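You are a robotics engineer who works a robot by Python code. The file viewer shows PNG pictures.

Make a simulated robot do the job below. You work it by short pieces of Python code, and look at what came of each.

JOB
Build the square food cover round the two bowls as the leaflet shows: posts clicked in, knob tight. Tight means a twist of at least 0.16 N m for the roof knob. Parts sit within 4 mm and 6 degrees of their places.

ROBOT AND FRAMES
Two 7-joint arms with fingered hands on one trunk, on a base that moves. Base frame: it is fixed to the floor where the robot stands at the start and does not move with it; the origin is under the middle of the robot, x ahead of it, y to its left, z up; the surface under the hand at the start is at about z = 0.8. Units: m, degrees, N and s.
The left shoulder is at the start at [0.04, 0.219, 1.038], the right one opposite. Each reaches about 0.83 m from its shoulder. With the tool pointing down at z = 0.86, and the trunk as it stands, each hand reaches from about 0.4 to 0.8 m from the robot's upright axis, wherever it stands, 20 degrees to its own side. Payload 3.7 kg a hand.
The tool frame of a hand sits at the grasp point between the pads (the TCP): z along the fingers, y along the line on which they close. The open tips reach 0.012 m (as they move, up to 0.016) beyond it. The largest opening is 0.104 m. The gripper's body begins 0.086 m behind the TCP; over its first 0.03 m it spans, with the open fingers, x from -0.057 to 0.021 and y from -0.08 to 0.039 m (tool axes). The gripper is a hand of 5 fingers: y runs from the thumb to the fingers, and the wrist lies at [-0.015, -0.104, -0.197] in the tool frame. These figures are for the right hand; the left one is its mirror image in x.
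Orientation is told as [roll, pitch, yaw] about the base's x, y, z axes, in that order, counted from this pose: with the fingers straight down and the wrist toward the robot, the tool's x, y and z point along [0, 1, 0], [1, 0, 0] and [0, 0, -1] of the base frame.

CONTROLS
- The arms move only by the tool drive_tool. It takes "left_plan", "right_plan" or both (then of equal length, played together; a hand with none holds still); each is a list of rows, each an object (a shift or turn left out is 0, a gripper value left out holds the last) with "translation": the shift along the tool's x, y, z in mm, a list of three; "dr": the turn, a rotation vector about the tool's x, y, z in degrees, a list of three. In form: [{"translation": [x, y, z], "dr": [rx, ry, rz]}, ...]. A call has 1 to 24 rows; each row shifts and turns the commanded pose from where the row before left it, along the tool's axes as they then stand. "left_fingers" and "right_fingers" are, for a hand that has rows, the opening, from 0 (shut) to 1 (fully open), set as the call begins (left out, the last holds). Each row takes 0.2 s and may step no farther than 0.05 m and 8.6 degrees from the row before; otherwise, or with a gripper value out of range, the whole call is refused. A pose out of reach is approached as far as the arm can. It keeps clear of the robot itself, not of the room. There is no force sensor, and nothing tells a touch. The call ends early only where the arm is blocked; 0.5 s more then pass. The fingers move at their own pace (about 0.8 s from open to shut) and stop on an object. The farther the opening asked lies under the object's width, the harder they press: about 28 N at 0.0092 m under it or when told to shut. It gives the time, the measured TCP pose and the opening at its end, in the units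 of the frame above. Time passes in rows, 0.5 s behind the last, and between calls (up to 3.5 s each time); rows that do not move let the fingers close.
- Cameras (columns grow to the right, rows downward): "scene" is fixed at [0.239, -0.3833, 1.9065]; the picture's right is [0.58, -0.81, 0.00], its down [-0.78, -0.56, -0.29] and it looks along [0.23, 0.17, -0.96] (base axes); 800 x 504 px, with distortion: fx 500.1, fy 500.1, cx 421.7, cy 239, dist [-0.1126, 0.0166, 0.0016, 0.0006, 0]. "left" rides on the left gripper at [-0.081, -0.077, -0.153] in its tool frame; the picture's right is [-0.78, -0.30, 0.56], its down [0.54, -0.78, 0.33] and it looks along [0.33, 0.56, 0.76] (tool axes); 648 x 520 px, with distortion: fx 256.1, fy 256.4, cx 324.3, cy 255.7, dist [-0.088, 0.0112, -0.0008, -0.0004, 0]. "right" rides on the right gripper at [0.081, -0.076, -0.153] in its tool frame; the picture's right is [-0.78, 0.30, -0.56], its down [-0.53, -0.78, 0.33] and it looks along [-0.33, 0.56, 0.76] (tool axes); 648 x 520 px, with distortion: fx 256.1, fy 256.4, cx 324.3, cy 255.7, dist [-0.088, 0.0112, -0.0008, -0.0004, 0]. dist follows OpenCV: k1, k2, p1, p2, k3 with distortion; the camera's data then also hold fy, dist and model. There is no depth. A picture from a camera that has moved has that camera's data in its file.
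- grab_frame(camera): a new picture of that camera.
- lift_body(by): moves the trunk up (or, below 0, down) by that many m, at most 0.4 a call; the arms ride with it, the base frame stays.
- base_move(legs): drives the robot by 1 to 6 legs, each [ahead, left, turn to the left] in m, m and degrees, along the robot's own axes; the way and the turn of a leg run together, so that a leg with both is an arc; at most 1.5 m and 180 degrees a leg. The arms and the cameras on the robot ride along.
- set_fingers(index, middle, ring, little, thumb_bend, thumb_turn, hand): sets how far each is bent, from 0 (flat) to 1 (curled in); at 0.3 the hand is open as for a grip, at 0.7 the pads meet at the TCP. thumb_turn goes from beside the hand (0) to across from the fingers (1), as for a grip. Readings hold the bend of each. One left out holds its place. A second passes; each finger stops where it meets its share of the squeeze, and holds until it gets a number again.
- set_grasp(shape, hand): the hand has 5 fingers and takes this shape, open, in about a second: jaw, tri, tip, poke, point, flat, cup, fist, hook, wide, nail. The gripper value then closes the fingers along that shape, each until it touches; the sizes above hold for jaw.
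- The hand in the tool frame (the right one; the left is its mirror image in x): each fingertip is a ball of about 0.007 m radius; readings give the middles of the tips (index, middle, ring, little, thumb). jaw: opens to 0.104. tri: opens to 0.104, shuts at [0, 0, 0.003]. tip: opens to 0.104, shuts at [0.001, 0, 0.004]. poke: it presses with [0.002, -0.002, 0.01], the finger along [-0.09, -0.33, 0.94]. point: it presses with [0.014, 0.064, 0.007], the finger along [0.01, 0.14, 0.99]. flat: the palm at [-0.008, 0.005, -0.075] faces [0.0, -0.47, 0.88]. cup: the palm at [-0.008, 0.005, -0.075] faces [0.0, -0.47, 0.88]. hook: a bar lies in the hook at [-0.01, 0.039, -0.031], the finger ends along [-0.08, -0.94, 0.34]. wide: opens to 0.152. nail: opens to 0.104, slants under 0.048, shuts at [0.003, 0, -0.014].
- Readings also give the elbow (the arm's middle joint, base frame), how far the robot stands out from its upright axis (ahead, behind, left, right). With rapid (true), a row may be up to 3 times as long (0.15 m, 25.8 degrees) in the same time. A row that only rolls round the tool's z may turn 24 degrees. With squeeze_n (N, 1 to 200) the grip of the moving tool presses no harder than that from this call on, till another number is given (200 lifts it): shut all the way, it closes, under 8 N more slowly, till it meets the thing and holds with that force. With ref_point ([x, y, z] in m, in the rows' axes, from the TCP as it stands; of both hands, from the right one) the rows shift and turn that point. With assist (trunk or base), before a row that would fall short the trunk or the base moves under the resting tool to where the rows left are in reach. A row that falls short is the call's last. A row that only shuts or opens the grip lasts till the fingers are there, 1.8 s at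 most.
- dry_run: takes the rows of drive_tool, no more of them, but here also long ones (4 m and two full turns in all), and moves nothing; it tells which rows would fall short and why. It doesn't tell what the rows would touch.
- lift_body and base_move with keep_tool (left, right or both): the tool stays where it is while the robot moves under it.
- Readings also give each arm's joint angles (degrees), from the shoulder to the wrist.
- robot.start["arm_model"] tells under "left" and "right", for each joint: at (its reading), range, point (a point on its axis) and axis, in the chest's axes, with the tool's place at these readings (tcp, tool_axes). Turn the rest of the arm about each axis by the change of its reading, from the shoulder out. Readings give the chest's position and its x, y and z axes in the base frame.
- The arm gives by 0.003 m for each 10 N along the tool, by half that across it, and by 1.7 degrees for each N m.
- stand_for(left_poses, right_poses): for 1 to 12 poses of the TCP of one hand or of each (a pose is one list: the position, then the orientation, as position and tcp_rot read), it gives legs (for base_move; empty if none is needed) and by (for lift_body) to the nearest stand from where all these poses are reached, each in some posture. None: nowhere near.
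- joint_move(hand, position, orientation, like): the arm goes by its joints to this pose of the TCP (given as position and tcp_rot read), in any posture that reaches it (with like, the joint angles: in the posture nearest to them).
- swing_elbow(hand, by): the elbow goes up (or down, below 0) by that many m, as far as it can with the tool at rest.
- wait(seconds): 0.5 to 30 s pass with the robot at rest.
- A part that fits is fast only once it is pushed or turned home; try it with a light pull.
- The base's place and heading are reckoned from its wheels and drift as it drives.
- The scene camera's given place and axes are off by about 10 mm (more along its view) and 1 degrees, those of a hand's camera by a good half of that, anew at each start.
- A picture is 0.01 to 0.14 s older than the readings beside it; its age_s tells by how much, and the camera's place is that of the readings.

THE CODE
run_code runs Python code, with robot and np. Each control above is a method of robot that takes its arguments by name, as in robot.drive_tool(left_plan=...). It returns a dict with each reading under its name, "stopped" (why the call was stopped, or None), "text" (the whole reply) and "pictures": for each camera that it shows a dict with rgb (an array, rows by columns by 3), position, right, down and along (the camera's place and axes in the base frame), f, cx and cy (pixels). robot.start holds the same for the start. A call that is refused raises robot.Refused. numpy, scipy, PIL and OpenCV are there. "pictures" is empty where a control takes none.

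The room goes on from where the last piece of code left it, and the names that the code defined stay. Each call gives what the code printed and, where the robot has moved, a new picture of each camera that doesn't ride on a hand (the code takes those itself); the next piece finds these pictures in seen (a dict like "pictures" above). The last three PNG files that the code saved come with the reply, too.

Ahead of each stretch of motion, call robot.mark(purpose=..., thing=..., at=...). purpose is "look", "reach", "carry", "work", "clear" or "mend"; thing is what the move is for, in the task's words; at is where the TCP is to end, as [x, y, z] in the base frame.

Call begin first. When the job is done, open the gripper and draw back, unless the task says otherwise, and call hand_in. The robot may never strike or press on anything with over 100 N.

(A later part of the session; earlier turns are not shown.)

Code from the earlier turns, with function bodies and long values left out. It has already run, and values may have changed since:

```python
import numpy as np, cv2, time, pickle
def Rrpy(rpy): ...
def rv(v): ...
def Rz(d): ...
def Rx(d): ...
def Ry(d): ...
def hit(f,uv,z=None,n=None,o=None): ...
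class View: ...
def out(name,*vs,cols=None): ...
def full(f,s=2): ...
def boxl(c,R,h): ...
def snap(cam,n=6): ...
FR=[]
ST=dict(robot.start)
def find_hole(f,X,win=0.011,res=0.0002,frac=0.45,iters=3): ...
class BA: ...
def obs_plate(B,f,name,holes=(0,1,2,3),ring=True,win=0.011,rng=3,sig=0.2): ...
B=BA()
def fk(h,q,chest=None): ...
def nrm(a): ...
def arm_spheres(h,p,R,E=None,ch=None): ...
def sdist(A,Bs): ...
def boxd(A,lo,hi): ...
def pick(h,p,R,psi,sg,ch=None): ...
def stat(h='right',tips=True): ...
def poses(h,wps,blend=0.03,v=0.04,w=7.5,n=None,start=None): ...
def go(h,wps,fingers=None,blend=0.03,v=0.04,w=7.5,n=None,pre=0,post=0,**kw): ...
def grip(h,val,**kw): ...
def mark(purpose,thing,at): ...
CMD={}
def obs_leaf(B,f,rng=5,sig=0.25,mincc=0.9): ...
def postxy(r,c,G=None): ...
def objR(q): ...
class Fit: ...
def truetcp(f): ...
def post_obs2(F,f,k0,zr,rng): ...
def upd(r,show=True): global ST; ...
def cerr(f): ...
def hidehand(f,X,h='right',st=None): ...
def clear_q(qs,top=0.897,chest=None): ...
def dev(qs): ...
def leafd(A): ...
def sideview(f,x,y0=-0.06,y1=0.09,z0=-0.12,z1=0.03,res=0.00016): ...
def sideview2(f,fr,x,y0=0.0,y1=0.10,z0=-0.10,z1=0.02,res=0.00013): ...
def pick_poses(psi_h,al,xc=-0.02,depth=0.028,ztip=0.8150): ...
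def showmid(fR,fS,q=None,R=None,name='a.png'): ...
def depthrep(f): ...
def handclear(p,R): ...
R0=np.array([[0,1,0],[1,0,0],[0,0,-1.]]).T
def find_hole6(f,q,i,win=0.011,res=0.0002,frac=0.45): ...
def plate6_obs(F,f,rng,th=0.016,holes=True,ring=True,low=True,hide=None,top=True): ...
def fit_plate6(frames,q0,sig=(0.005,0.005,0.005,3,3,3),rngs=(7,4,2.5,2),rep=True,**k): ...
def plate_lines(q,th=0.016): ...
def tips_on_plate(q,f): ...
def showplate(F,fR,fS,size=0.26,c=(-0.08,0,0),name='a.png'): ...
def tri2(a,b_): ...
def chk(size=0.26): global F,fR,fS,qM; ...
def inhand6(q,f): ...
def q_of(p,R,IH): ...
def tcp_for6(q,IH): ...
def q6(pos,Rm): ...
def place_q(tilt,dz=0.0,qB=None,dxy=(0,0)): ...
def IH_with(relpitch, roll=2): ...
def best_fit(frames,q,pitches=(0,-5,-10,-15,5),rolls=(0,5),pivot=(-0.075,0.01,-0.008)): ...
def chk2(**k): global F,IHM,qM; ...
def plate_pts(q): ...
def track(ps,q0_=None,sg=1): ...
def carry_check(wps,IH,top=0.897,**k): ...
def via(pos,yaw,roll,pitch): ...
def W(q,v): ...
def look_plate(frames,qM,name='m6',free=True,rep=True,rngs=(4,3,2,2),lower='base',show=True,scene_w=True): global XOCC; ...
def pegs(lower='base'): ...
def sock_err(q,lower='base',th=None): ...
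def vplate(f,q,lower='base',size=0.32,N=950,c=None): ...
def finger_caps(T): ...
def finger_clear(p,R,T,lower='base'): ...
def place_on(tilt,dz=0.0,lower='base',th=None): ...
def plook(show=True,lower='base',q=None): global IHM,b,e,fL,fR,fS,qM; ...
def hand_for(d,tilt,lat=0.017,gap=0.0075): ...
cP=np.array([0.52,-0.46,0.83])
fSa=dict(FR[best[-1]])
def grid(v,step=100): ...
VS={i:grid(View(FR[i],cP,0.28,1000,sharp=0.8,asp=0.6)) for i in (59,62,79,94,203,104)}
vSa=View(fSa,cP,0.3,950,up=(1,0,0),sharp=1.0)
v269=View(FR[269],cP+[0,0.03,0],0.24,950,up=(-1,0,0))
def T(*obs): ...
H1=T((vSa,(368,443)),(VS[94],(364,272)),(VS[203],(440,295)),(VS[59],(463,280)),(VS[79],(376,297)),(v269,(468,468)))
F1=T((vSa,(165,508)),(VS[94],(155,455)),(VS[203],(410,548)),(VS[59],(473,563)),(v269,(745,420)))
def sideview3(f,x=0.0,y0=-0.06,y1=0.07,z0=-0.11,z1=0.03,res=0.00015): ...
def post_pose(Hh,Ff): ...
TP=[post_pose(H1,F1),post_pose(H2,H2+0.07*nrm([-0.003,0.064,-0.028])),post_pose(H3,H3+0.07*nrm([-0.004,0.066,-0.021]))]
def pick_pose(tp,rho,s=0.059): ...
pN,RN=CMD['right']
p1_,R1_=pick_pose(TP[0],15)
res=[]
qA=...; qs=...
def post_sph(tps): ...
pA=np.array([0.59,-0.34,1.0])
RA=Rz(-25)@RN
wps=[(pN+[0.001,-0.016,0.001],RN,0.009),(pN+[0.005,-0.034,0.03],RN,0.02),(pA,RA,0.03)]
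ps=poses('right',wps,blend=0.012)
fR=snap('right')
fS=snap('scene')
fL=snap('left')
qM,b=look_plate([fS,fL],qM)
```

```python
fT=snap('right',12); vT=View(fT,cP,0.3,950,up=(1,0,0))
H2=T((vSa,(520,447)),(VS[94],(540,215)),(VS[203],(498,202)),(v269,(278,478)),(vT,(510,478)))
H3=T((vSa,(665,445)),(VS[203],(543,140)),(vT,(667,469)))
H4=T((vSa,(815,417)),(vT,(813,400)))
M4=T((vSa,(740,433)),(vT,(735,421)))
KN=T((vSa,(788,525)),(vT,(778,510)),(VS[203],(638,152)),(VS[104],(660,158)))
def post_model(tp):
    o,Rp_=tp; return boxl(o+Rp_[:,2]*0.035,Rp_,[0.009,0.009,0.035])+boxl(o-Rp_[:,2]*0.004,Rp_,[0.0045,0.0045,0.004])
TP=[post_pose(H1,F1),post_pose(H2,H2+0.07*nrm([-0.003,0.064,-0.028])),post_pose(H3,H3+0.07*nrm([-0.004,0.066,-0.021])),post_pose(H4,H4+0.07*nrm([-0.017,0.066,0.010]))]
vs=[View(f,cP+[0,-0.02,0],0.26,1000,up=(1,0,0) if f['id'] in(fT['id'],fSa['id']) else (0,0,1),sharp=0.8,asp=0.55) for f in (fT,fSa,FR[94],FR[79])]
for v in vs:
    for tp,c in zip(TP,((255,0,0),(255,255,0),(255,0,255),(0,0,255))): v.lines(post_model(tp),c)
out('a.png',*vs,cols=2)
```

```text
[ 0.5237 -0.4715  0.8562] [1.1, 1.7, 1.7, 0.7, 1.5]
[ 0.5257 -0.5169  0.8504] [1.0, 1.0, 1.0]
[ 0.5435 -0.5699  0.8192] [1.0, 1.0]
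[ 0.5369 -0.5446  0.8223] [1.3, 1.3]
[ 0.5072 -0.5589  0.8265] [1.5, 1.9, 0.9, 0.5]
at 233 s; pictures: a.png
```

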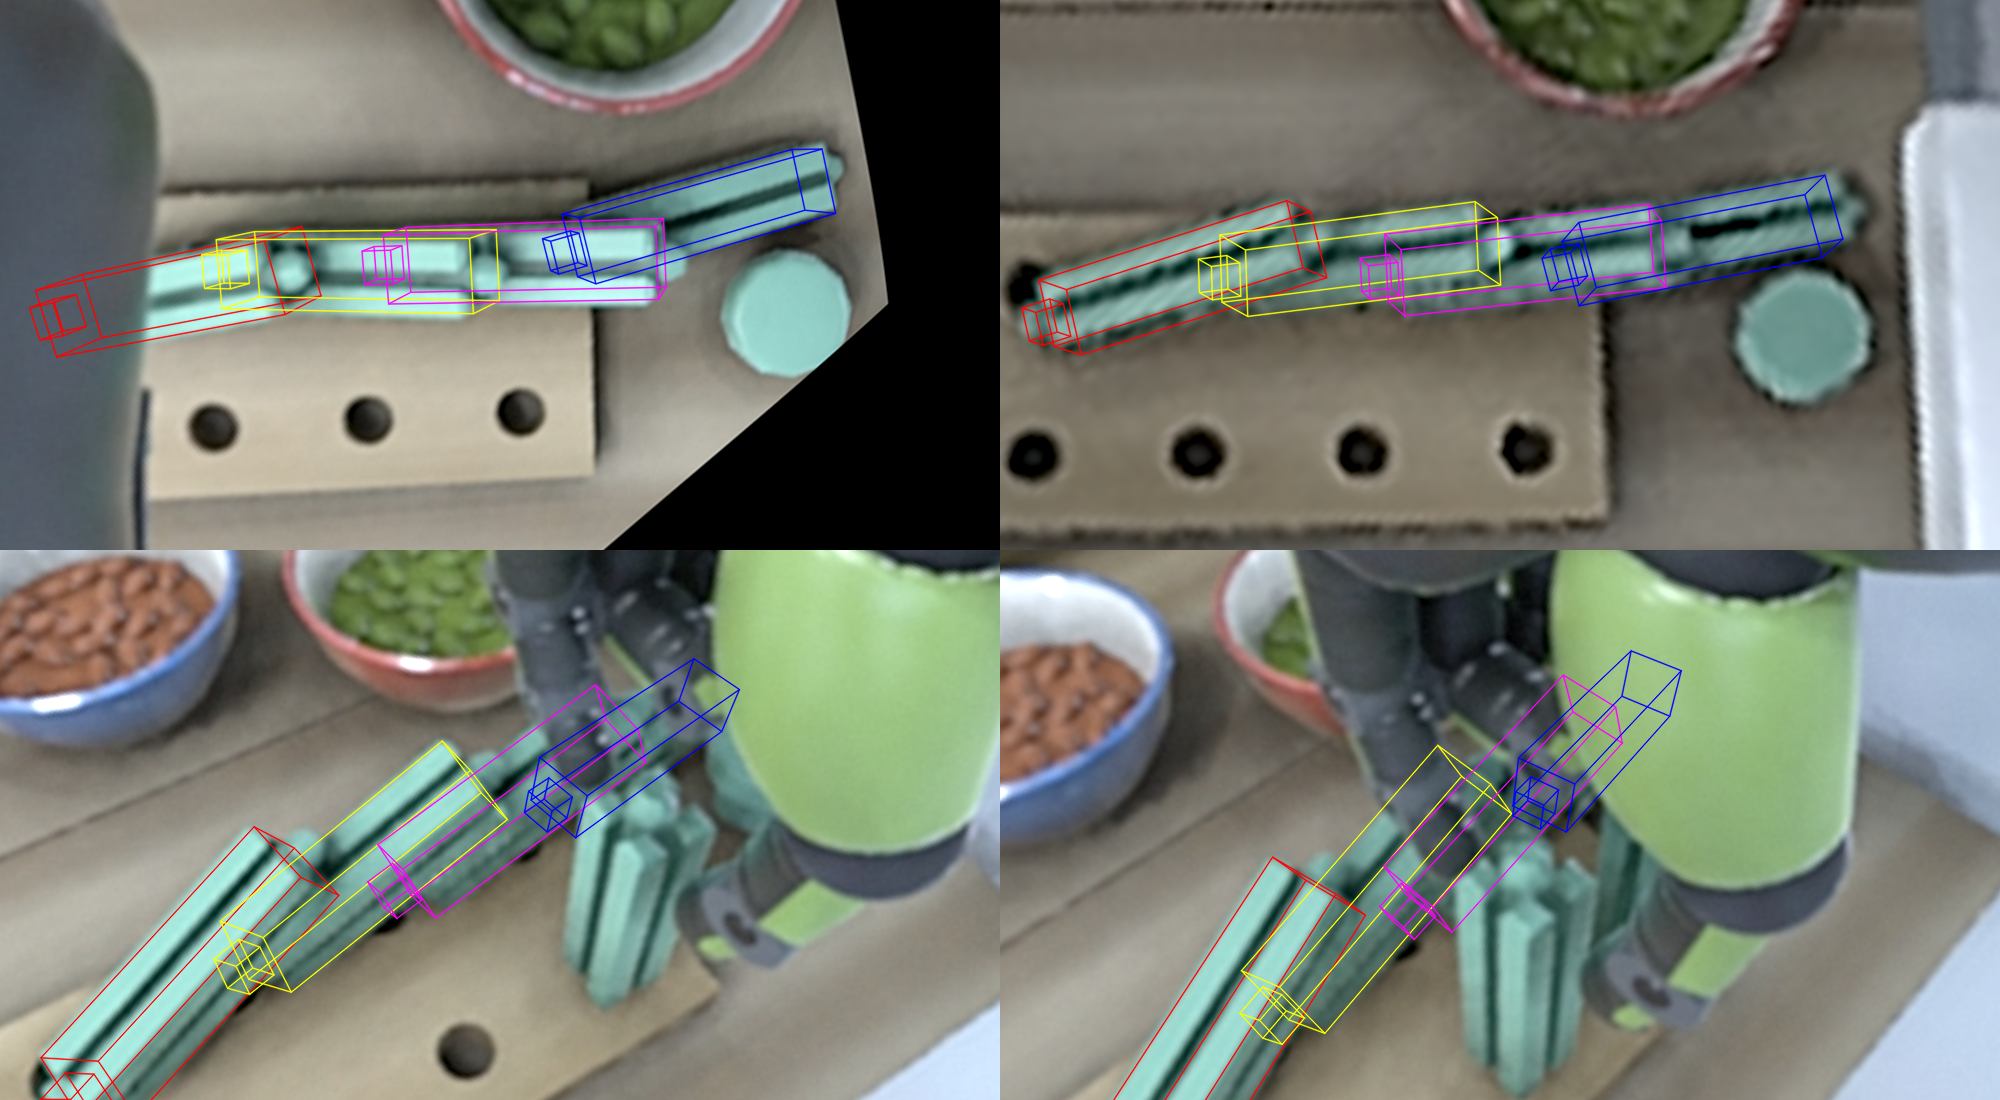

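```python
p1_,R1_=pick_pose(TP[0],15)
pB=np.array([0.535,-0.395,0.94]); RB=Rrpy([8,-15,14]); qA=np.array(ST['right_joint angles'])
for psi in (75,82,90):
    qB_=pick('right',pB,RB,psi,-1)[3]; qs=[qA+(qB_-qA)*t for t in np.linspace(0,1,31)]
    print(psi,dev(qs),{k:v for k,v in clear_q(qs,0.905).items() if v[0]<0.08},qB_.round(0))
```

```text
75 (0.181, 0.94) {'tower': (0.051, 1), 'sill': (0.051, 23), 'wall': (0.058, 20), 'posts': (0.049, 30)} [ -2.  73.   6.  98.  92. -46. -12.]
82 (0.173, 0.94) {'tower': (0.051, 1), 'sill': (0.048, 13), 'wall': (0.057, 9), 'posts': (0.049, 30)} [ -3.  78.   3.  98.  96. -41. -13.]
90 (0.166, 0.94) {'tower': (0.051, 1), 'sill': (0.042, 13), 'wall': (0.053, 9), 'posts': (0.049, 30)} [ -3.  84.  -3.  98. 103. -35. -14.]
at 233 s; pictures: none, as the robot has not moved
```

```python
qB_=pick('right',pB,RB,82,-1)[3]
mark('reach','post',p1_)
r=upd(robot.set_grasp(shape='tip',hand='right'))
r=upd(robot.joint_move(hand='right',position=pB.tolist(),orientation=[8,-15,14],like=[float(x) for x in qB_]))
CMD['right']=(pB.copy(),RB.copy()); stat('right')
fR=snap('right'); fS=snap('scene')
v=View(fR,TP[0][0]+TP[0][1][:,2]*0.04,0.2,1000,sharp=0.7)
for tp,c in zip(TP,((255,0,0),(255,255,0),(255,0,255),(0,0,255))): v.lines(post_model(tp),c)
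out('a.png',v,full(fR,1.5))
```

```text
right t=239.0 [ 0.5342 -0.3941  0.941 ] [8.4, -15.0, 13.9] err mm [-0.8  0.9  1. ] deg [0.37 0.09 0.  ] gap 0.0983 elb [0.106, -0.4898, 1.0935] q [-4, 77, 5, 99, 95, -42, -12] chest [0.0516, 0.0373, 1.162]
   bend [0.31, 0.93, 0.95, 0.96, 0.34, 0.97] tips [[-0.2, 58.2, 2.2], [-8.8, -4.3, -46.6], [-24.2, -7.7, -55.1], [-36.3, -9.0, -61.0], [-0.1, -59.7, 1.5]]
at 239 s; pictures: scene, a.png
```

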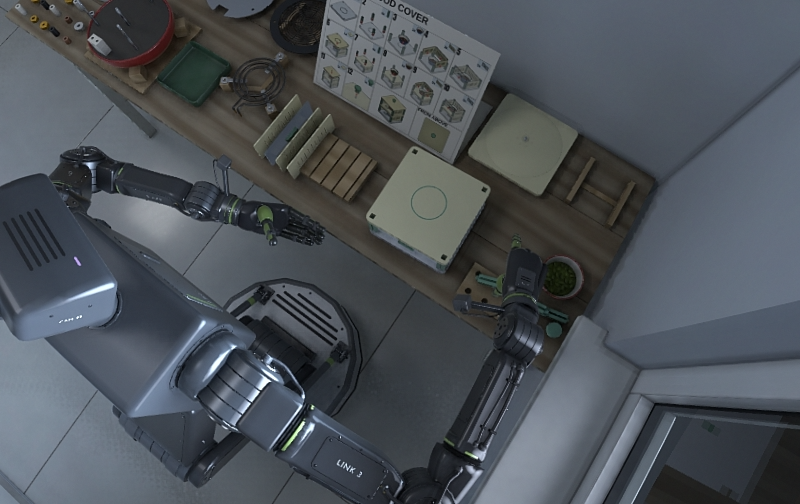

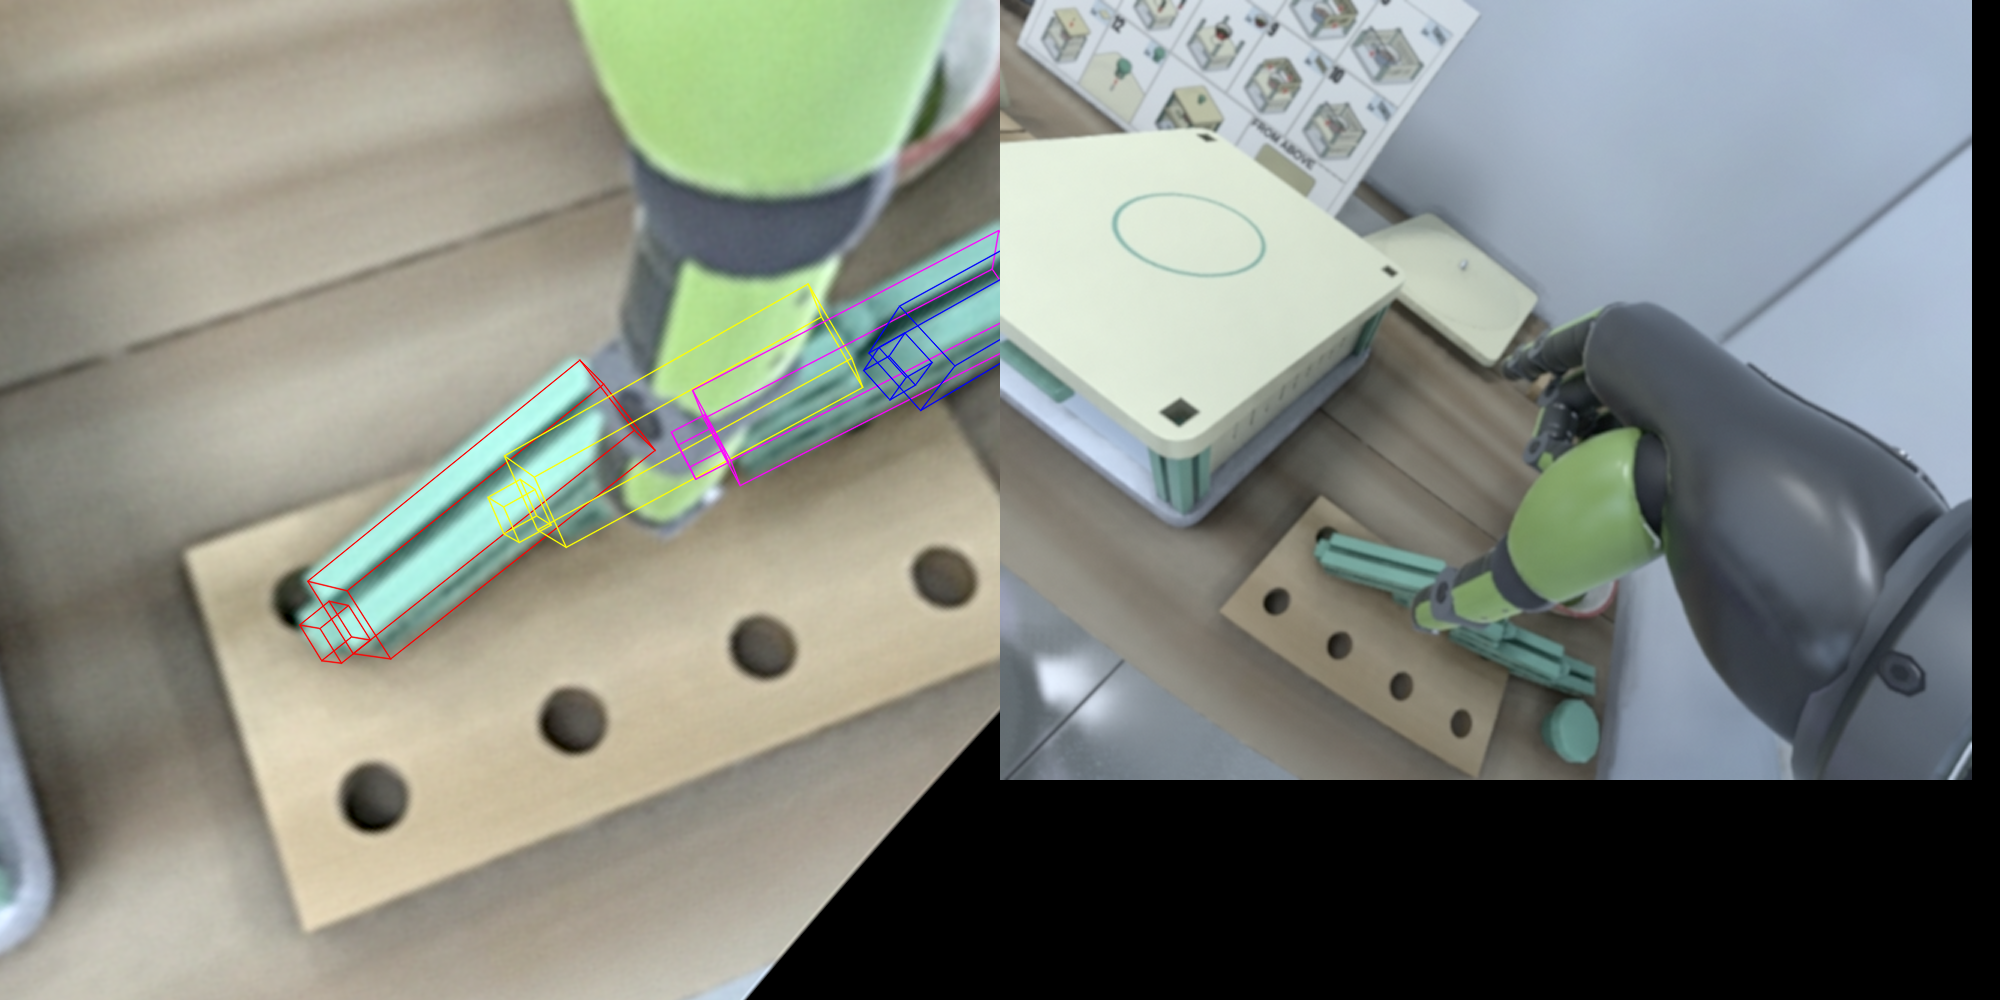

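```python
HH=[]
for col in range(4):
    X=np.r_[postxy(0,col)[:2],0.81]; ob_=[]
    for f in (fSa,FR[94],FR[203],FR[206],FR[104],FR[269],fR):
        r_=find_hole(f,X,win=0.012)
        if r_ is not None and not(f['cam']=='right' and hidehand(f,X[None])[0]): ob_.append((f,r_[0]))
    Xs=np.array([hit(f,uv,0.81) for f,uv in ob_]).reshape(-1,3); HH.append(np.median(Xs,0)); print(len(ob_),HH[-1].round(4),(Xs.std(0)*1000).round(1),X.round(4))
HH=np.array(HH)
def holder_add(b,f,r):
    if f['cam']!='right': return
    for i,X in enumerate(HH):
        if hidehand(f,X+[[0,0,0],[0.007,0,0],[-0.007,0,0],[0,0.007,0],[0,-0.007,0]]).any(): continue
        r_=find_hole(f,X,win=0.012)
        if r_ is not None: b.ob('hh#%d'%i,f,[],lambda X=X:X[None],r_[0],None,0.3)
def reg_holder(f):
    b=BA(); b.warm=True
    for k in B.P:
        if not k.startswith('fd'): b.P[k]=B.P[k].copy()
    fix=list(b.P)
    for it in range(3):
        holder_add(b,f,2); g=obs_plate(b,f,'mid',ring=True,win=0.013,rng=3); n=obs_leaf(b,f); b.solve(iters=2,fix=fix,verbose=False)
    print('fd',(f['fd'][:3]*1000).round(1),np.degrees(f['fd'][3:]).round(2),'holes',sum(k[1].startswith('hh') for k in b.obs),g,n,'cerr',(cerr(f)*1000).round(1)); return b
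def show_pick(f,tp,s=0.059,name='a.png',others=()):
    p,R=truetcp(f); X=tp[0]+tp[1][:,2]*s; d=R.T@(X-p); print('pinch point in tool mm',(d*1000).round(1),'axis',(R.T@tp[1][:,2]).round(2))
    v=View(f,X,0.11,950,sharp=0.8).ball(p+np.array(f['st']['right_fingertips'])[[0,4]]@R.T); v2=View(f,X,0.11,950,sharp=0.8)
    v.lines(post_model(tp)); v.line([tp[0]-tp[1][:,1]*0.009,tp[0]-tp[1][:,1]*0.009+tp[1][:,2]*0.07],(255,255,0)).line([tp[0]+tp[1][:,0]*0.009,tp[0]+tp[1][:,0]*0.009+tp[1][:,2]*0.07],(255,255,0))
    out(name,v,v2); return d
p1_,R1_=pick_pose(TP[0],12); mark('reach','post',p1_)
r=go('right',[(p1_-R1_[:,2]*0.045+[0,0.004,0.005],R1_,0.02),(p1_-R1_[:,2]*0.018,R1_,0.014)],fingers=0.28,blend=0.015,w=5); stat('right')
fR=snap('right'); b=reg_holder(fR); d=show_pick(fR,TP[0])
```

```text
5 [ 0.4742 -0.3603  0.81  ] [0.3 0.2 0. ] [ 0.4735 -0.3595  0.81  ]
7 [ 0.4758 -0.4034  0.81  ] [0.5 0.5 0. ] [ 0.4751 -0.4032  0.81  ]
6 [ 0.4772 -0.4468  0.81  ] [0.5 0.7 0. ] [ 0.4767 -0.4468  0.81  ]
4 [ 0.4785 -0.4897  0.81  ] [0.4 0.7 0. ] [ 0.4783 -0.4905  0.81  ]
right t=240.9 [ 0.5231 -0.423   0.8619] [12.1, -0.2, 13.9] err mm [ 0.2  0.2 -0.7] deg [ 0.15 -0.17  0.05] gap 0.0263 elb [0.1426, -0.4729, 1.0562] q [16, 69, -14, 83, 92, -58, -18] chest [0.0519, 0.0372, 1.162]
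   bend [0.59, 0.93, 0.95, 0.96, 0.59, 1.0] tips [[0.0, 20.4, 4.3], [-8.8, -4.3, -46.6], [-24.9, -7.3, -54.9], [-36.9, -8.0, -61.6], [0.2, -21.9, 3.1]]
fd [ 0.4 -0.5 -0.4] [-0.12  0.02 -0.01] holes 4 [(1, np.float64(10.8)), (3, np.float64(10.4)), ('ring', 28)] 0 cerr [ 0.6 -0.3 -1.1]
pinch point in tool mm [ 0.6 -0.5 20. ] axis [-0.82  0.   -0.57]
at 241 s; pictures: scene, a.png
```

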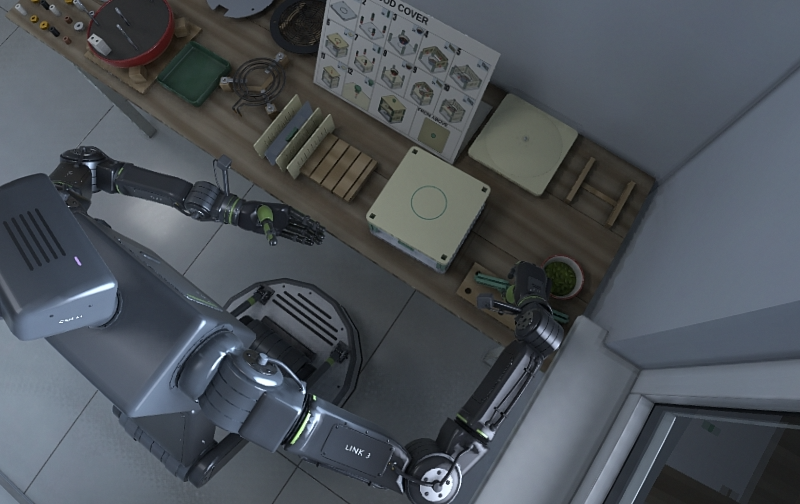

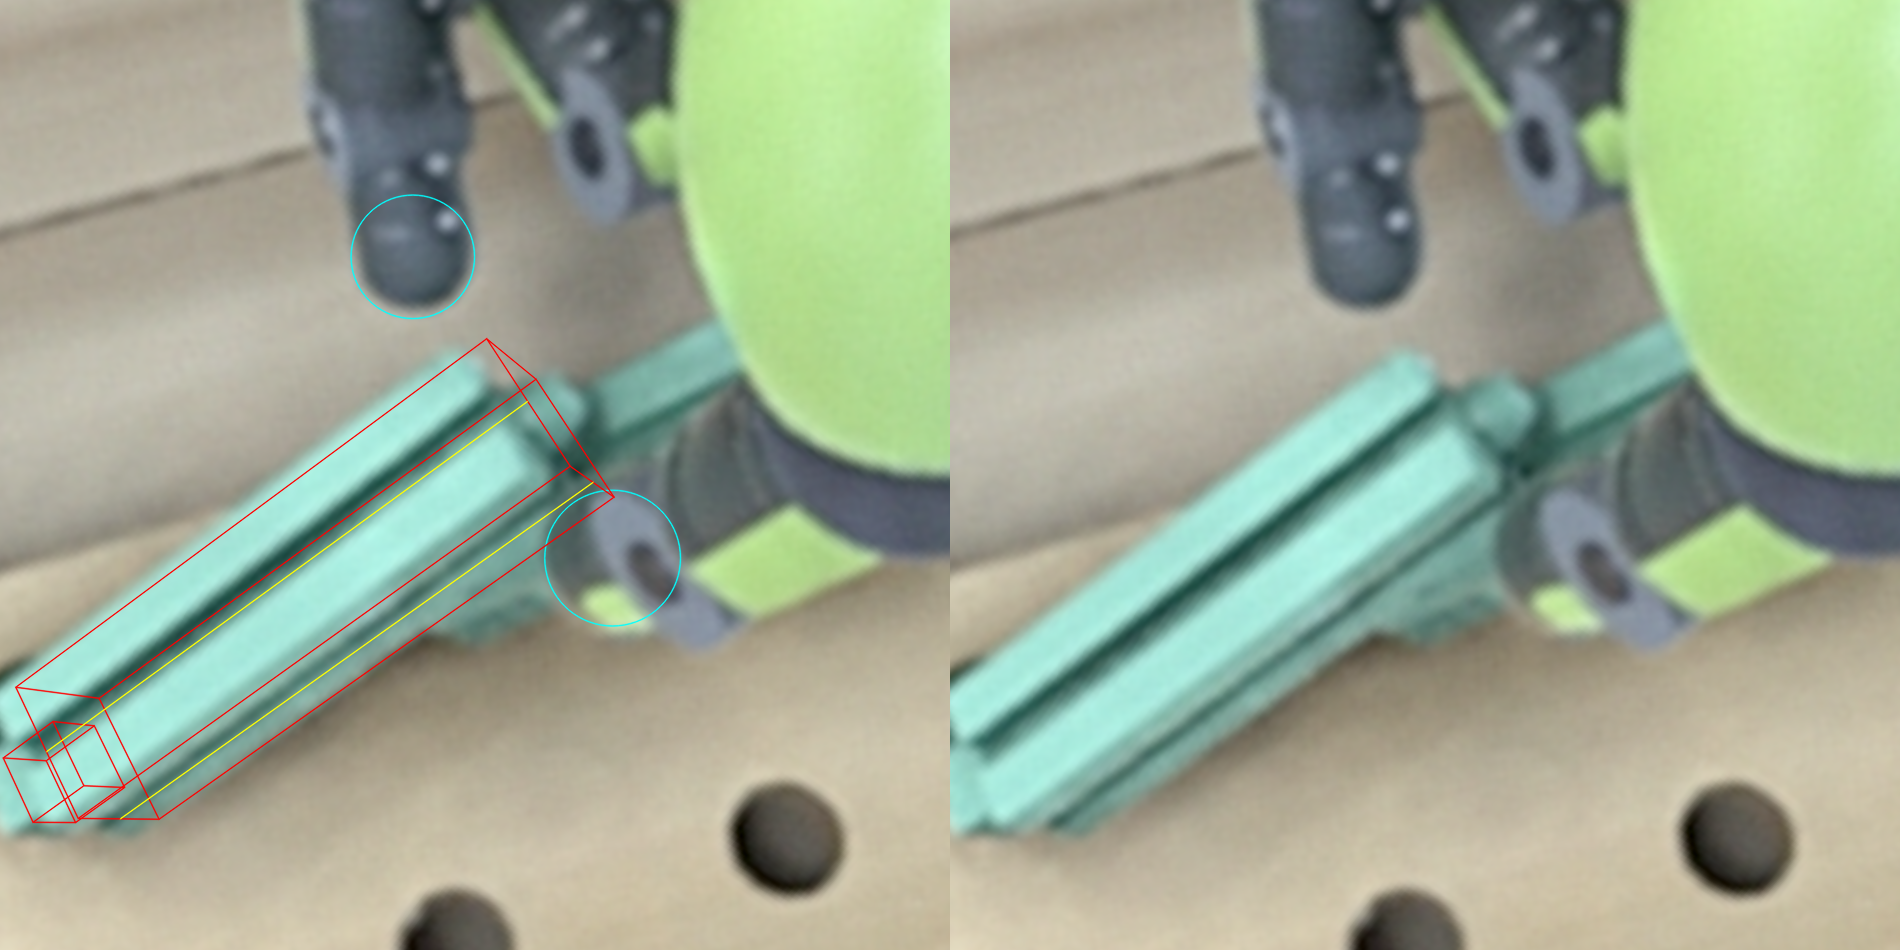

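```python
def refit(tp,frames,zr=(0.012,0.062),sig=(0.002,0.002,0.002,2,2,3)):
    o,Rp_=tp; G=Fit(np.r_[0,0,0,0,0,0,np.zeros(4)],list(sig)+[0.0004]*4)
    class A_:
        @property
        def q(s): return s.tq(G.q)
        def tq(s,v): Rm=Rp_@Rx(v[3])@Ry(v[4])@Rz(v[5]); return np.r_[q6(o+Rp_@(v[:3]+[0,0,0.05])-Rm@[0,0,0.05],Rm),v[6],v[6],v[7],v[7]]
        def add(s,tag,f,fn,uv,n,sg):
            if len(uv)>=4:
                m=~hidehand(f,fn(s.q)) if f['cam']=='right' else np.ones(len(uv),bool)
                if m.sum()>=4: G.add('%d'%f['id']+tag,f,lambda v,fn=fn,m=m:fn(s.tq(v))[m],uv[m],n[m],sg)
    A=A_()
    for r_ in (3,2.5,2):
        G.o=[]
        for f in frames: post_obs2(A,f,6,zr,r_)
        G.solve()
    print('shift lead,side mm',(G.q[:2]*1000).round(1),'rot',G.q[3:6].round(1),'sd',(G.sd[:2]*1000).round(2)); G.report()
    q=A.q; return q[:3].copy(),objR(q)
reg_holder(FR[fR['id']-2]); reg_holder(FR[94]); reg_holder(FR[79]); reg_holder(FR[203]); reg_holder(FR[269])
tp=refit(TP[0],[fR,FR[fR['id']-2],FR[94],FR[79],FR[203],FR[269]]); tp=(tp[0]-tp[1][:,2]*0.0015,tp[1])
d=show_pick(fR,tp)
```

```text
fd [-0.8  0.  -0.6] [-0.08 -0.04 -0.07] holes 2 [(0, np.float64(11.1)), (1, np.float64(11.1)), (3, np.float64(10.4)), ('ring', 36)] 15 cerr [10.5 29.2 77.8]
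fd [0.3 0.4 0.2] [ 0.01 -0.   -0.02] holes 3 [] 0 cerr [-43.4 -65.6  12.9]
fd [-0.7 -0.5 -0.3] [-0.01  0.01  0.01] holes 2 [] 0 cerr [-47.9 -24.2  12. ]
fd [-1.   0.7 -0.3] [ 0.09 -0.06 -0.13] holes 4 [(0, np.float64(11.6))] 13 cerr [-47.7 231.5  90.5]
fd [ 0.8 -1.  -0.1] [-0.12  0.1   0.03] holes 2 [] 31 cerr [ 19.4 172.8 126.6]
Traceback (most recent call last):
  File "code217", line 14, in refit
    for f in frames: post_obs2(A,f,6,zr,r_)
                     ~~~~~~~~~^^^^^^^^^^^^^
  File "code217", line 5, in q
    def q(s): return s.tq(G.q)
                     ~~~~^^^^^
  File "code217", line 6, in tq
    def tq(s,v): Rm=Rp_@Rx(v[3])@Ry(v[4])@Rz(v[5]); return np.r_[q6(o+Rp_@(v[:3]+[0,0,0.05])-Rm@[0,0,0.05],Rm),v[6],v[6],v[7],v[7]]
                                                                 ~~^^^^^^^^^^^^^^^^^^^^^^^^^^^^^^^^^^^^^^^^^^^
  File "code188", line 2, in q6
    def q6(pos,Rm): return np.r_[pos,Rot.from_matrix(Rm).as_euler('XYZ',degrees=True)]
                                     ~~~~~~~~~~~~~~~^^^^
ValueError: Non-positive determinant (left-handed or null coordinate frame) in rotation matrix 0: [[-0.0939  0.9709  0.2202]
 [ 0.3806  0.2394 -0.8932]
 [ 0.92    0.      0.392 ]].
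at 241 s; pictures: none, as the robot has not moved
```

```python
TP=[(o,Rp_*np.array([1,-1,1])) for o,Rp_ in TP]
def post_pose(Hh,Ff):
    a=nrm(Hh-Ff); s=nrm(np.cross(a,[0,0,1])); n=np.cross(s,a)
    return (Hh+Ff)/2-a*0.035-n*0.009,np.array([n,s,a]).T
def pick_pose(tp,rho,s=0.059,pitch=0):
    o,Rq=tp; yaw=np.degrees(np.arctan2(-Rq[1,1],-Rq[0,1])); R=Rz(yaw)@Rx(rho)@Ry(pitch)@R0
    return o+Rq[:,2]*s-R@[0,0,0.003],R
def show_pick(f,tp,s=0.059,name='a.png'):
    p,R=truetcp(f); X=tp[0]+tp[1][:,2]*s; d=R.T@(X-p); print('pinch point in tool mm',(d*1000).round(1),'axis',(R.T@tp[1][:,2]).round(2),'side',(R.T@tp[1][:,1]).round(2))
    c=tp[0]+tp[1][:,2]*0.04
    v=View(f,c,0.12,950,sharp=0.8).ball(p+np.array(f['st']['right_fingertips'])[[0,4]]@R.T); v2=View(f,c,0.12,950,sharp=0.8)
    v.lines(post_model(tp))
    for k in (1,0): v.line([tp[0]+tp[1][:,k]*0.009,tp[0]+tp[1][:,k]*0.009+tp[1][:,2]*0.07],(255,255,0))
    out(name,v,v2); return d
print([np.linalg.det(t[1]).round(2) for t in TP])
tp=refit(TP[0],[fR,FR[fR['id']-2],FR[94],FR[79],FR[203],FR[269]]); tp=(tp[0]-tp[1][:,2]*0.0015,tp[1])
d=show_pick(fR,tp)
```

```text
[np.float64(1.0), np.float64(1.0), np.float64(1.0), np.float64(1.0)]
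shift lead,side mm [ 1.7 -0.5] rot [-0.3  1.1  3. ] sd [0.16 0.15]
   r293g+1+0 n9 -1.74±0.13 | r293s-1 n14 -1.11±0.22 | r291g+1+0 n13 -0.34±0.08 | r291s-1 n14 0.11±0.09 | r94g+1+0 n14 0.53±0.06 | r94g+0+1 n14 0.00±0.05 | r94s-1 n14 0.30±0.09 | r79g+1+0 n14 0.03±0.06 | r79g+0+1 n14 -0.09±0.08 | r79s-1 n14 0.01±0.10 | r269g+1+0 n14 0.41±0.06 | r269s+1 n14 -0.09±0.18
pinch point in tool mm [ 2.9 -0.1 19.4] axis [-0.81 -0.   -0.59] side [-0.03 -1.    0.04]
at 241 s; pictures: a.png
```

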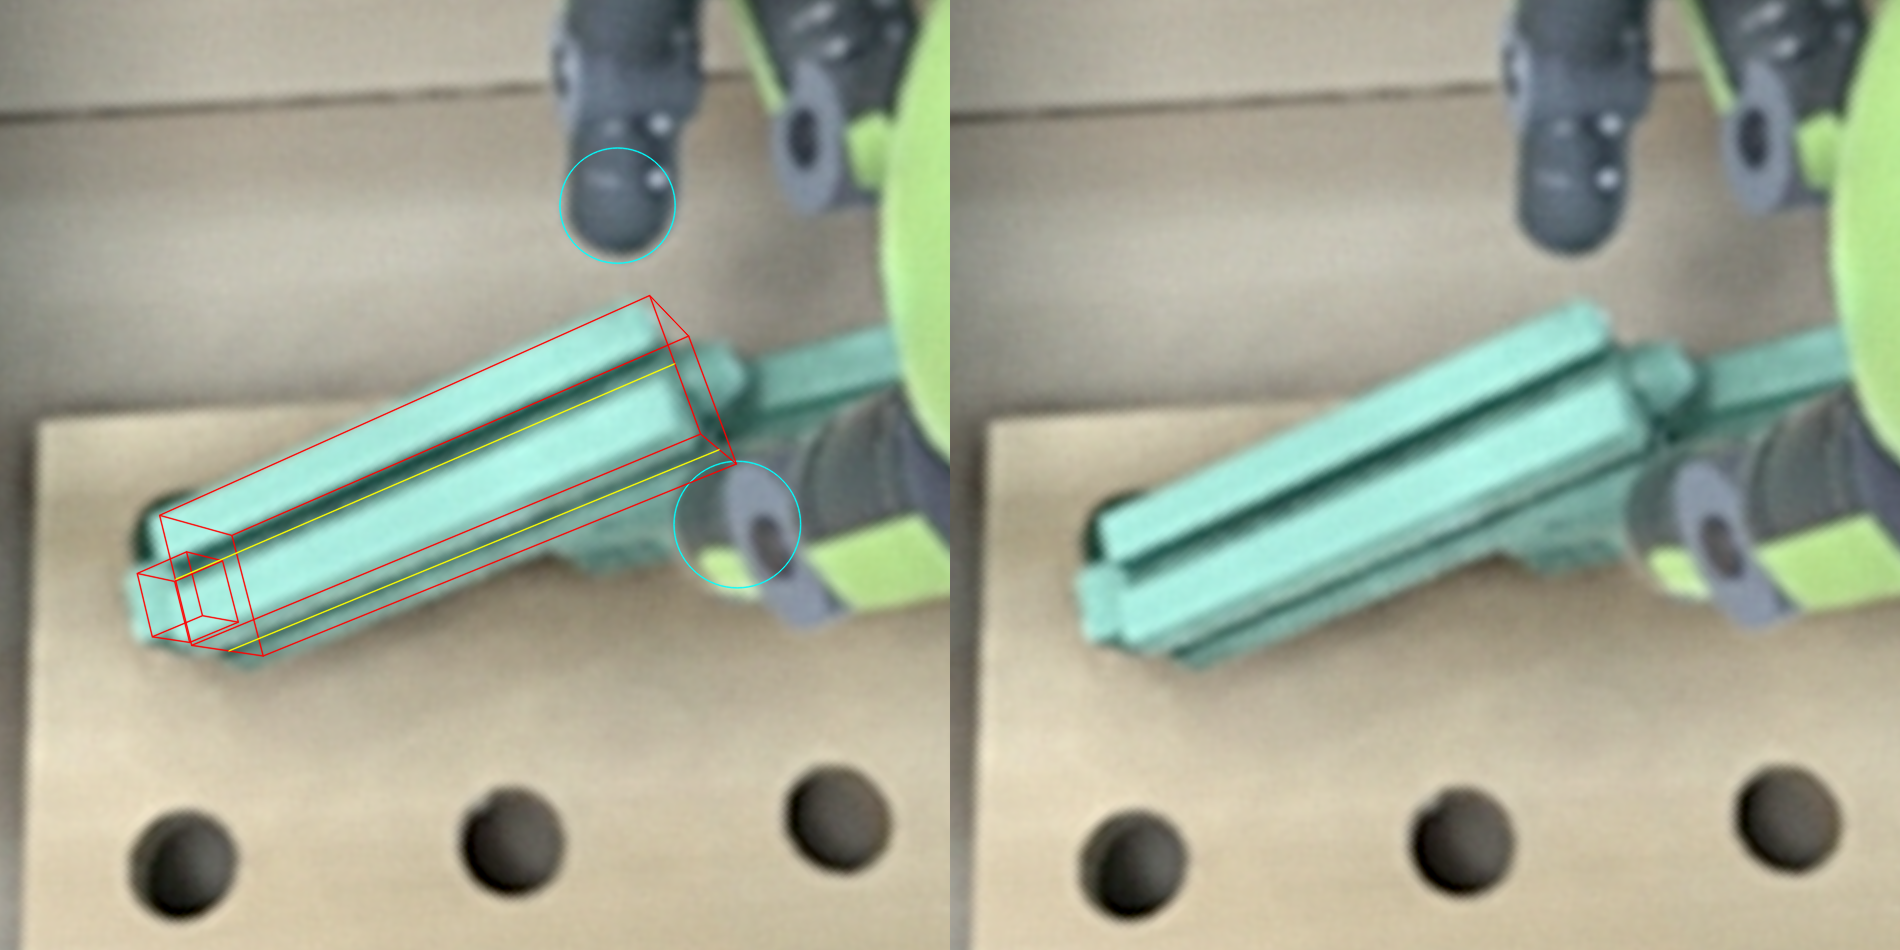

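```python
TP[0]=(TP[0][0]+TP[0][1]@[0.0008,-0.0003,-0.0025],TP[0][1])
def to_pinch(f,tp,s=0.0595,z=0.0033):
    p,R=truetcp(f); X=tp[0]+tp[1][:,2]*s; return CMD['right'][0]+X-(p+R@[0,-0.0006,z])
tg=to_pinch(fR,TP[0]); mark('reach','post',tg)
r=go('right',[(tg,R1_,0.008)]); stat('right')
fR=snap('right'); b=reg_holder(fR); d=show_pick(fR,TP[0],0.0595)
```

```text
right t=241.8 [ 0.5224 -0.4177  0.8469] [12.1, -0.2, 13.9] err mm [ 0.6 -0.6  0.6] deg [ 0.15 -0.17  0.05] gap 0.0296 elb [0.1398, -0.4698, 1.0506] q [15, 68, -14, 83, 91, -56, -18] chest [0.0519, 0.0372, 1.162]
   bend [0.59, 0.93, 0.95, 0.96, 0.59, 1.0] tips [[0.0, 20.4, 4.3], [-8.8, -4.3, -46.6], [-24.9, -7.3, -54.9], [-37.0, -8.0, -61.0], [0.5, -22.6, 2.5]]
fd [-1.3  0.4 -0. ] [ 0.02 -0.04  0.04] holes 3 [(1, np.float64(10.9)), (3, np.float64(10.4)), ('ring', 17)] 0 cerr [-0.7 -0.3  0.5]
pinch point in tool mm [-0.7  0.6  4.8] axis [-0.82  0.   -0.58] side [ 0. -1. -0.]
at 242 s; pictures: scene, a.png
```

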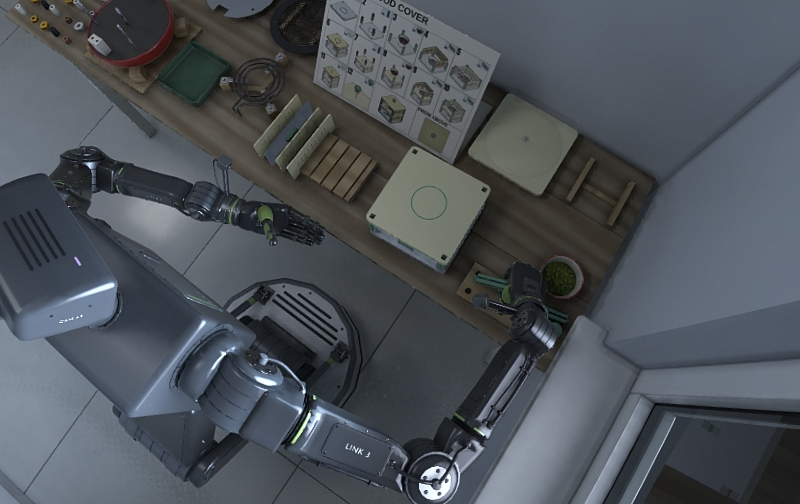

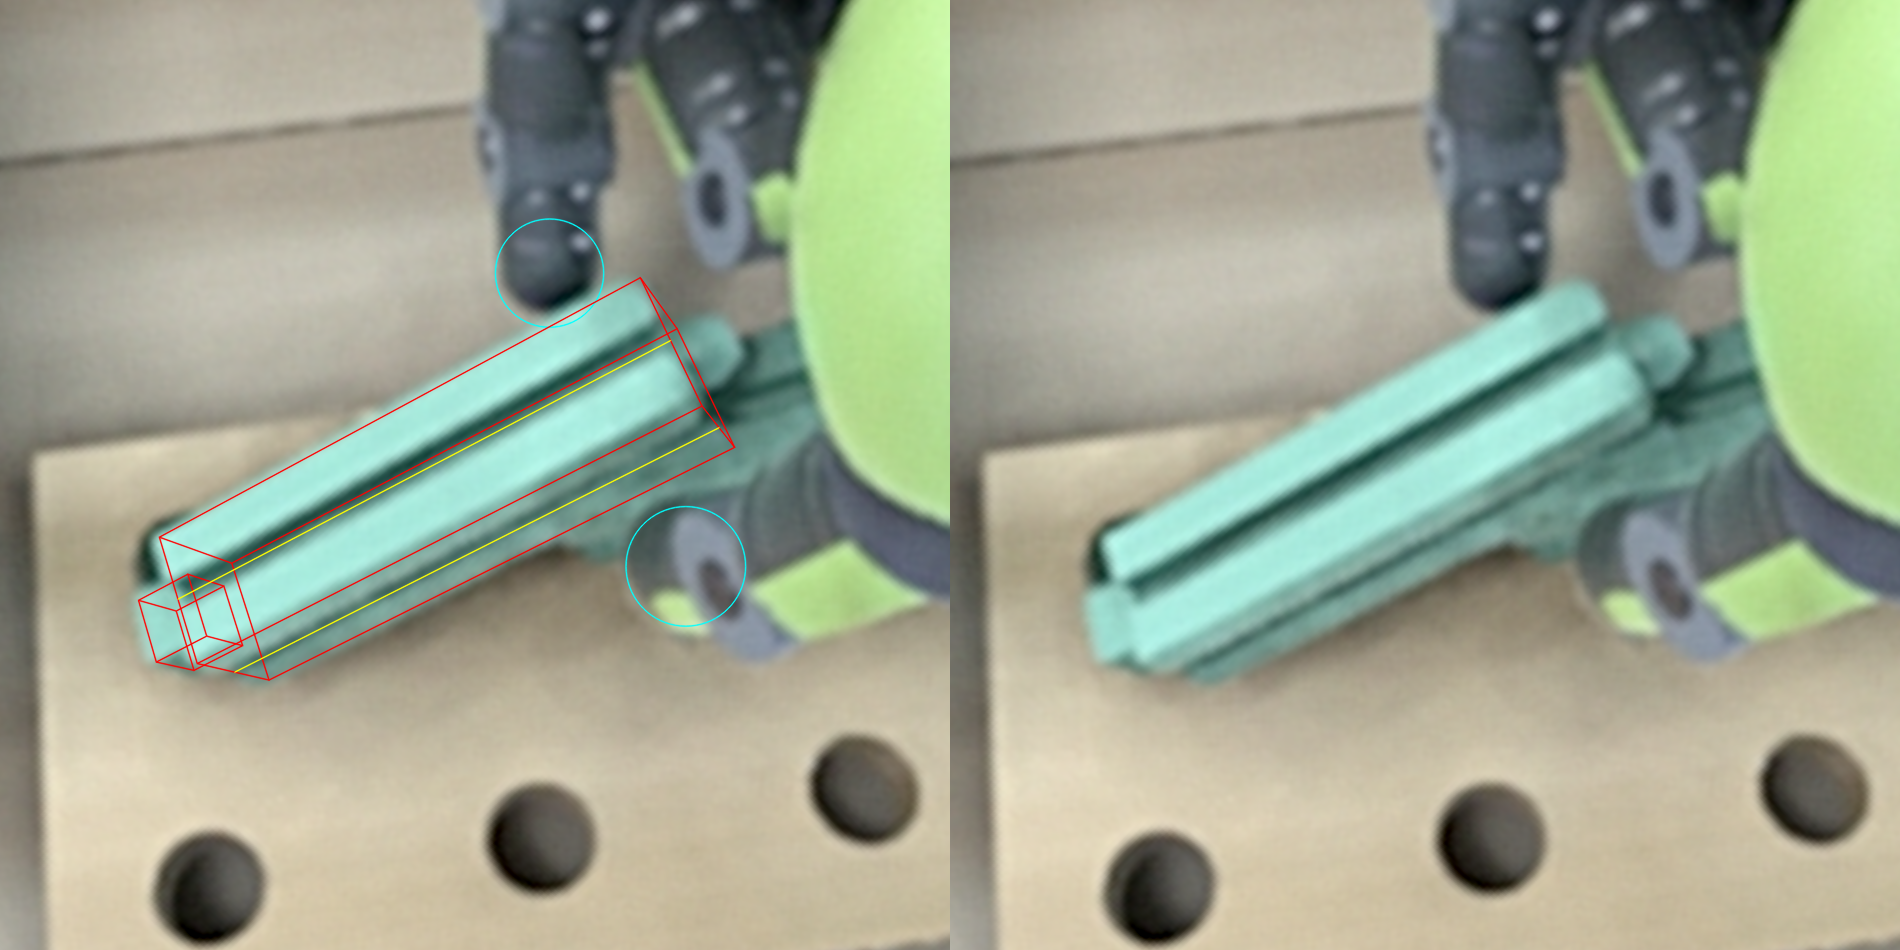

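```python
tg=to_pinch(fR,TP[0])
r=go('right',[(tg,R1_)],n=1); r=grip('right',0.125,squeeze_n=5); stat('right')
fR=snap('right'); b=reg_holder(fR); d=show_pick(fR,TP[0],0.0595)
```

```text
right t=243.6 [ 0.5251 -0.4178  0.8447] [12.1, -0.2, 13.9] err mm [ 2.  -0.7 -0. ] deg [ 0.15 -0.17  0.05] gap 0.0181 elb [0.1452, -0.471, 1.0458] q [15, 68, -15, 83, 91, -56, -18] chest [0.0519, 0.0372, 1.162]
   bend [0.65, 0.96, 0.98, 0.99, 0.64, 1.0] tips [[0.8, 13.5, 3.0], [-9.7, -3.9, -52.0], [-25.4, -7.1, -60.4], [-36.2, -7.5, -66.1], [0.5, -15.7, 2.9]]
fd [-0.4  0.7 -0. ] [ 0.07 -0.08 -0.01] holes 4 [(1, np.float64(10.9)), (3, np.float64(10.4)), ('ring', 16)] 0 cerr [ 1.6 -0.  -0.1]
pinch point in tool mm [ 0.4 -2.9  2.8] axis [-0.82  0.   -0.58] side [ 0. -1. -0.]
at 244 s; pictures: scene, a.png
```

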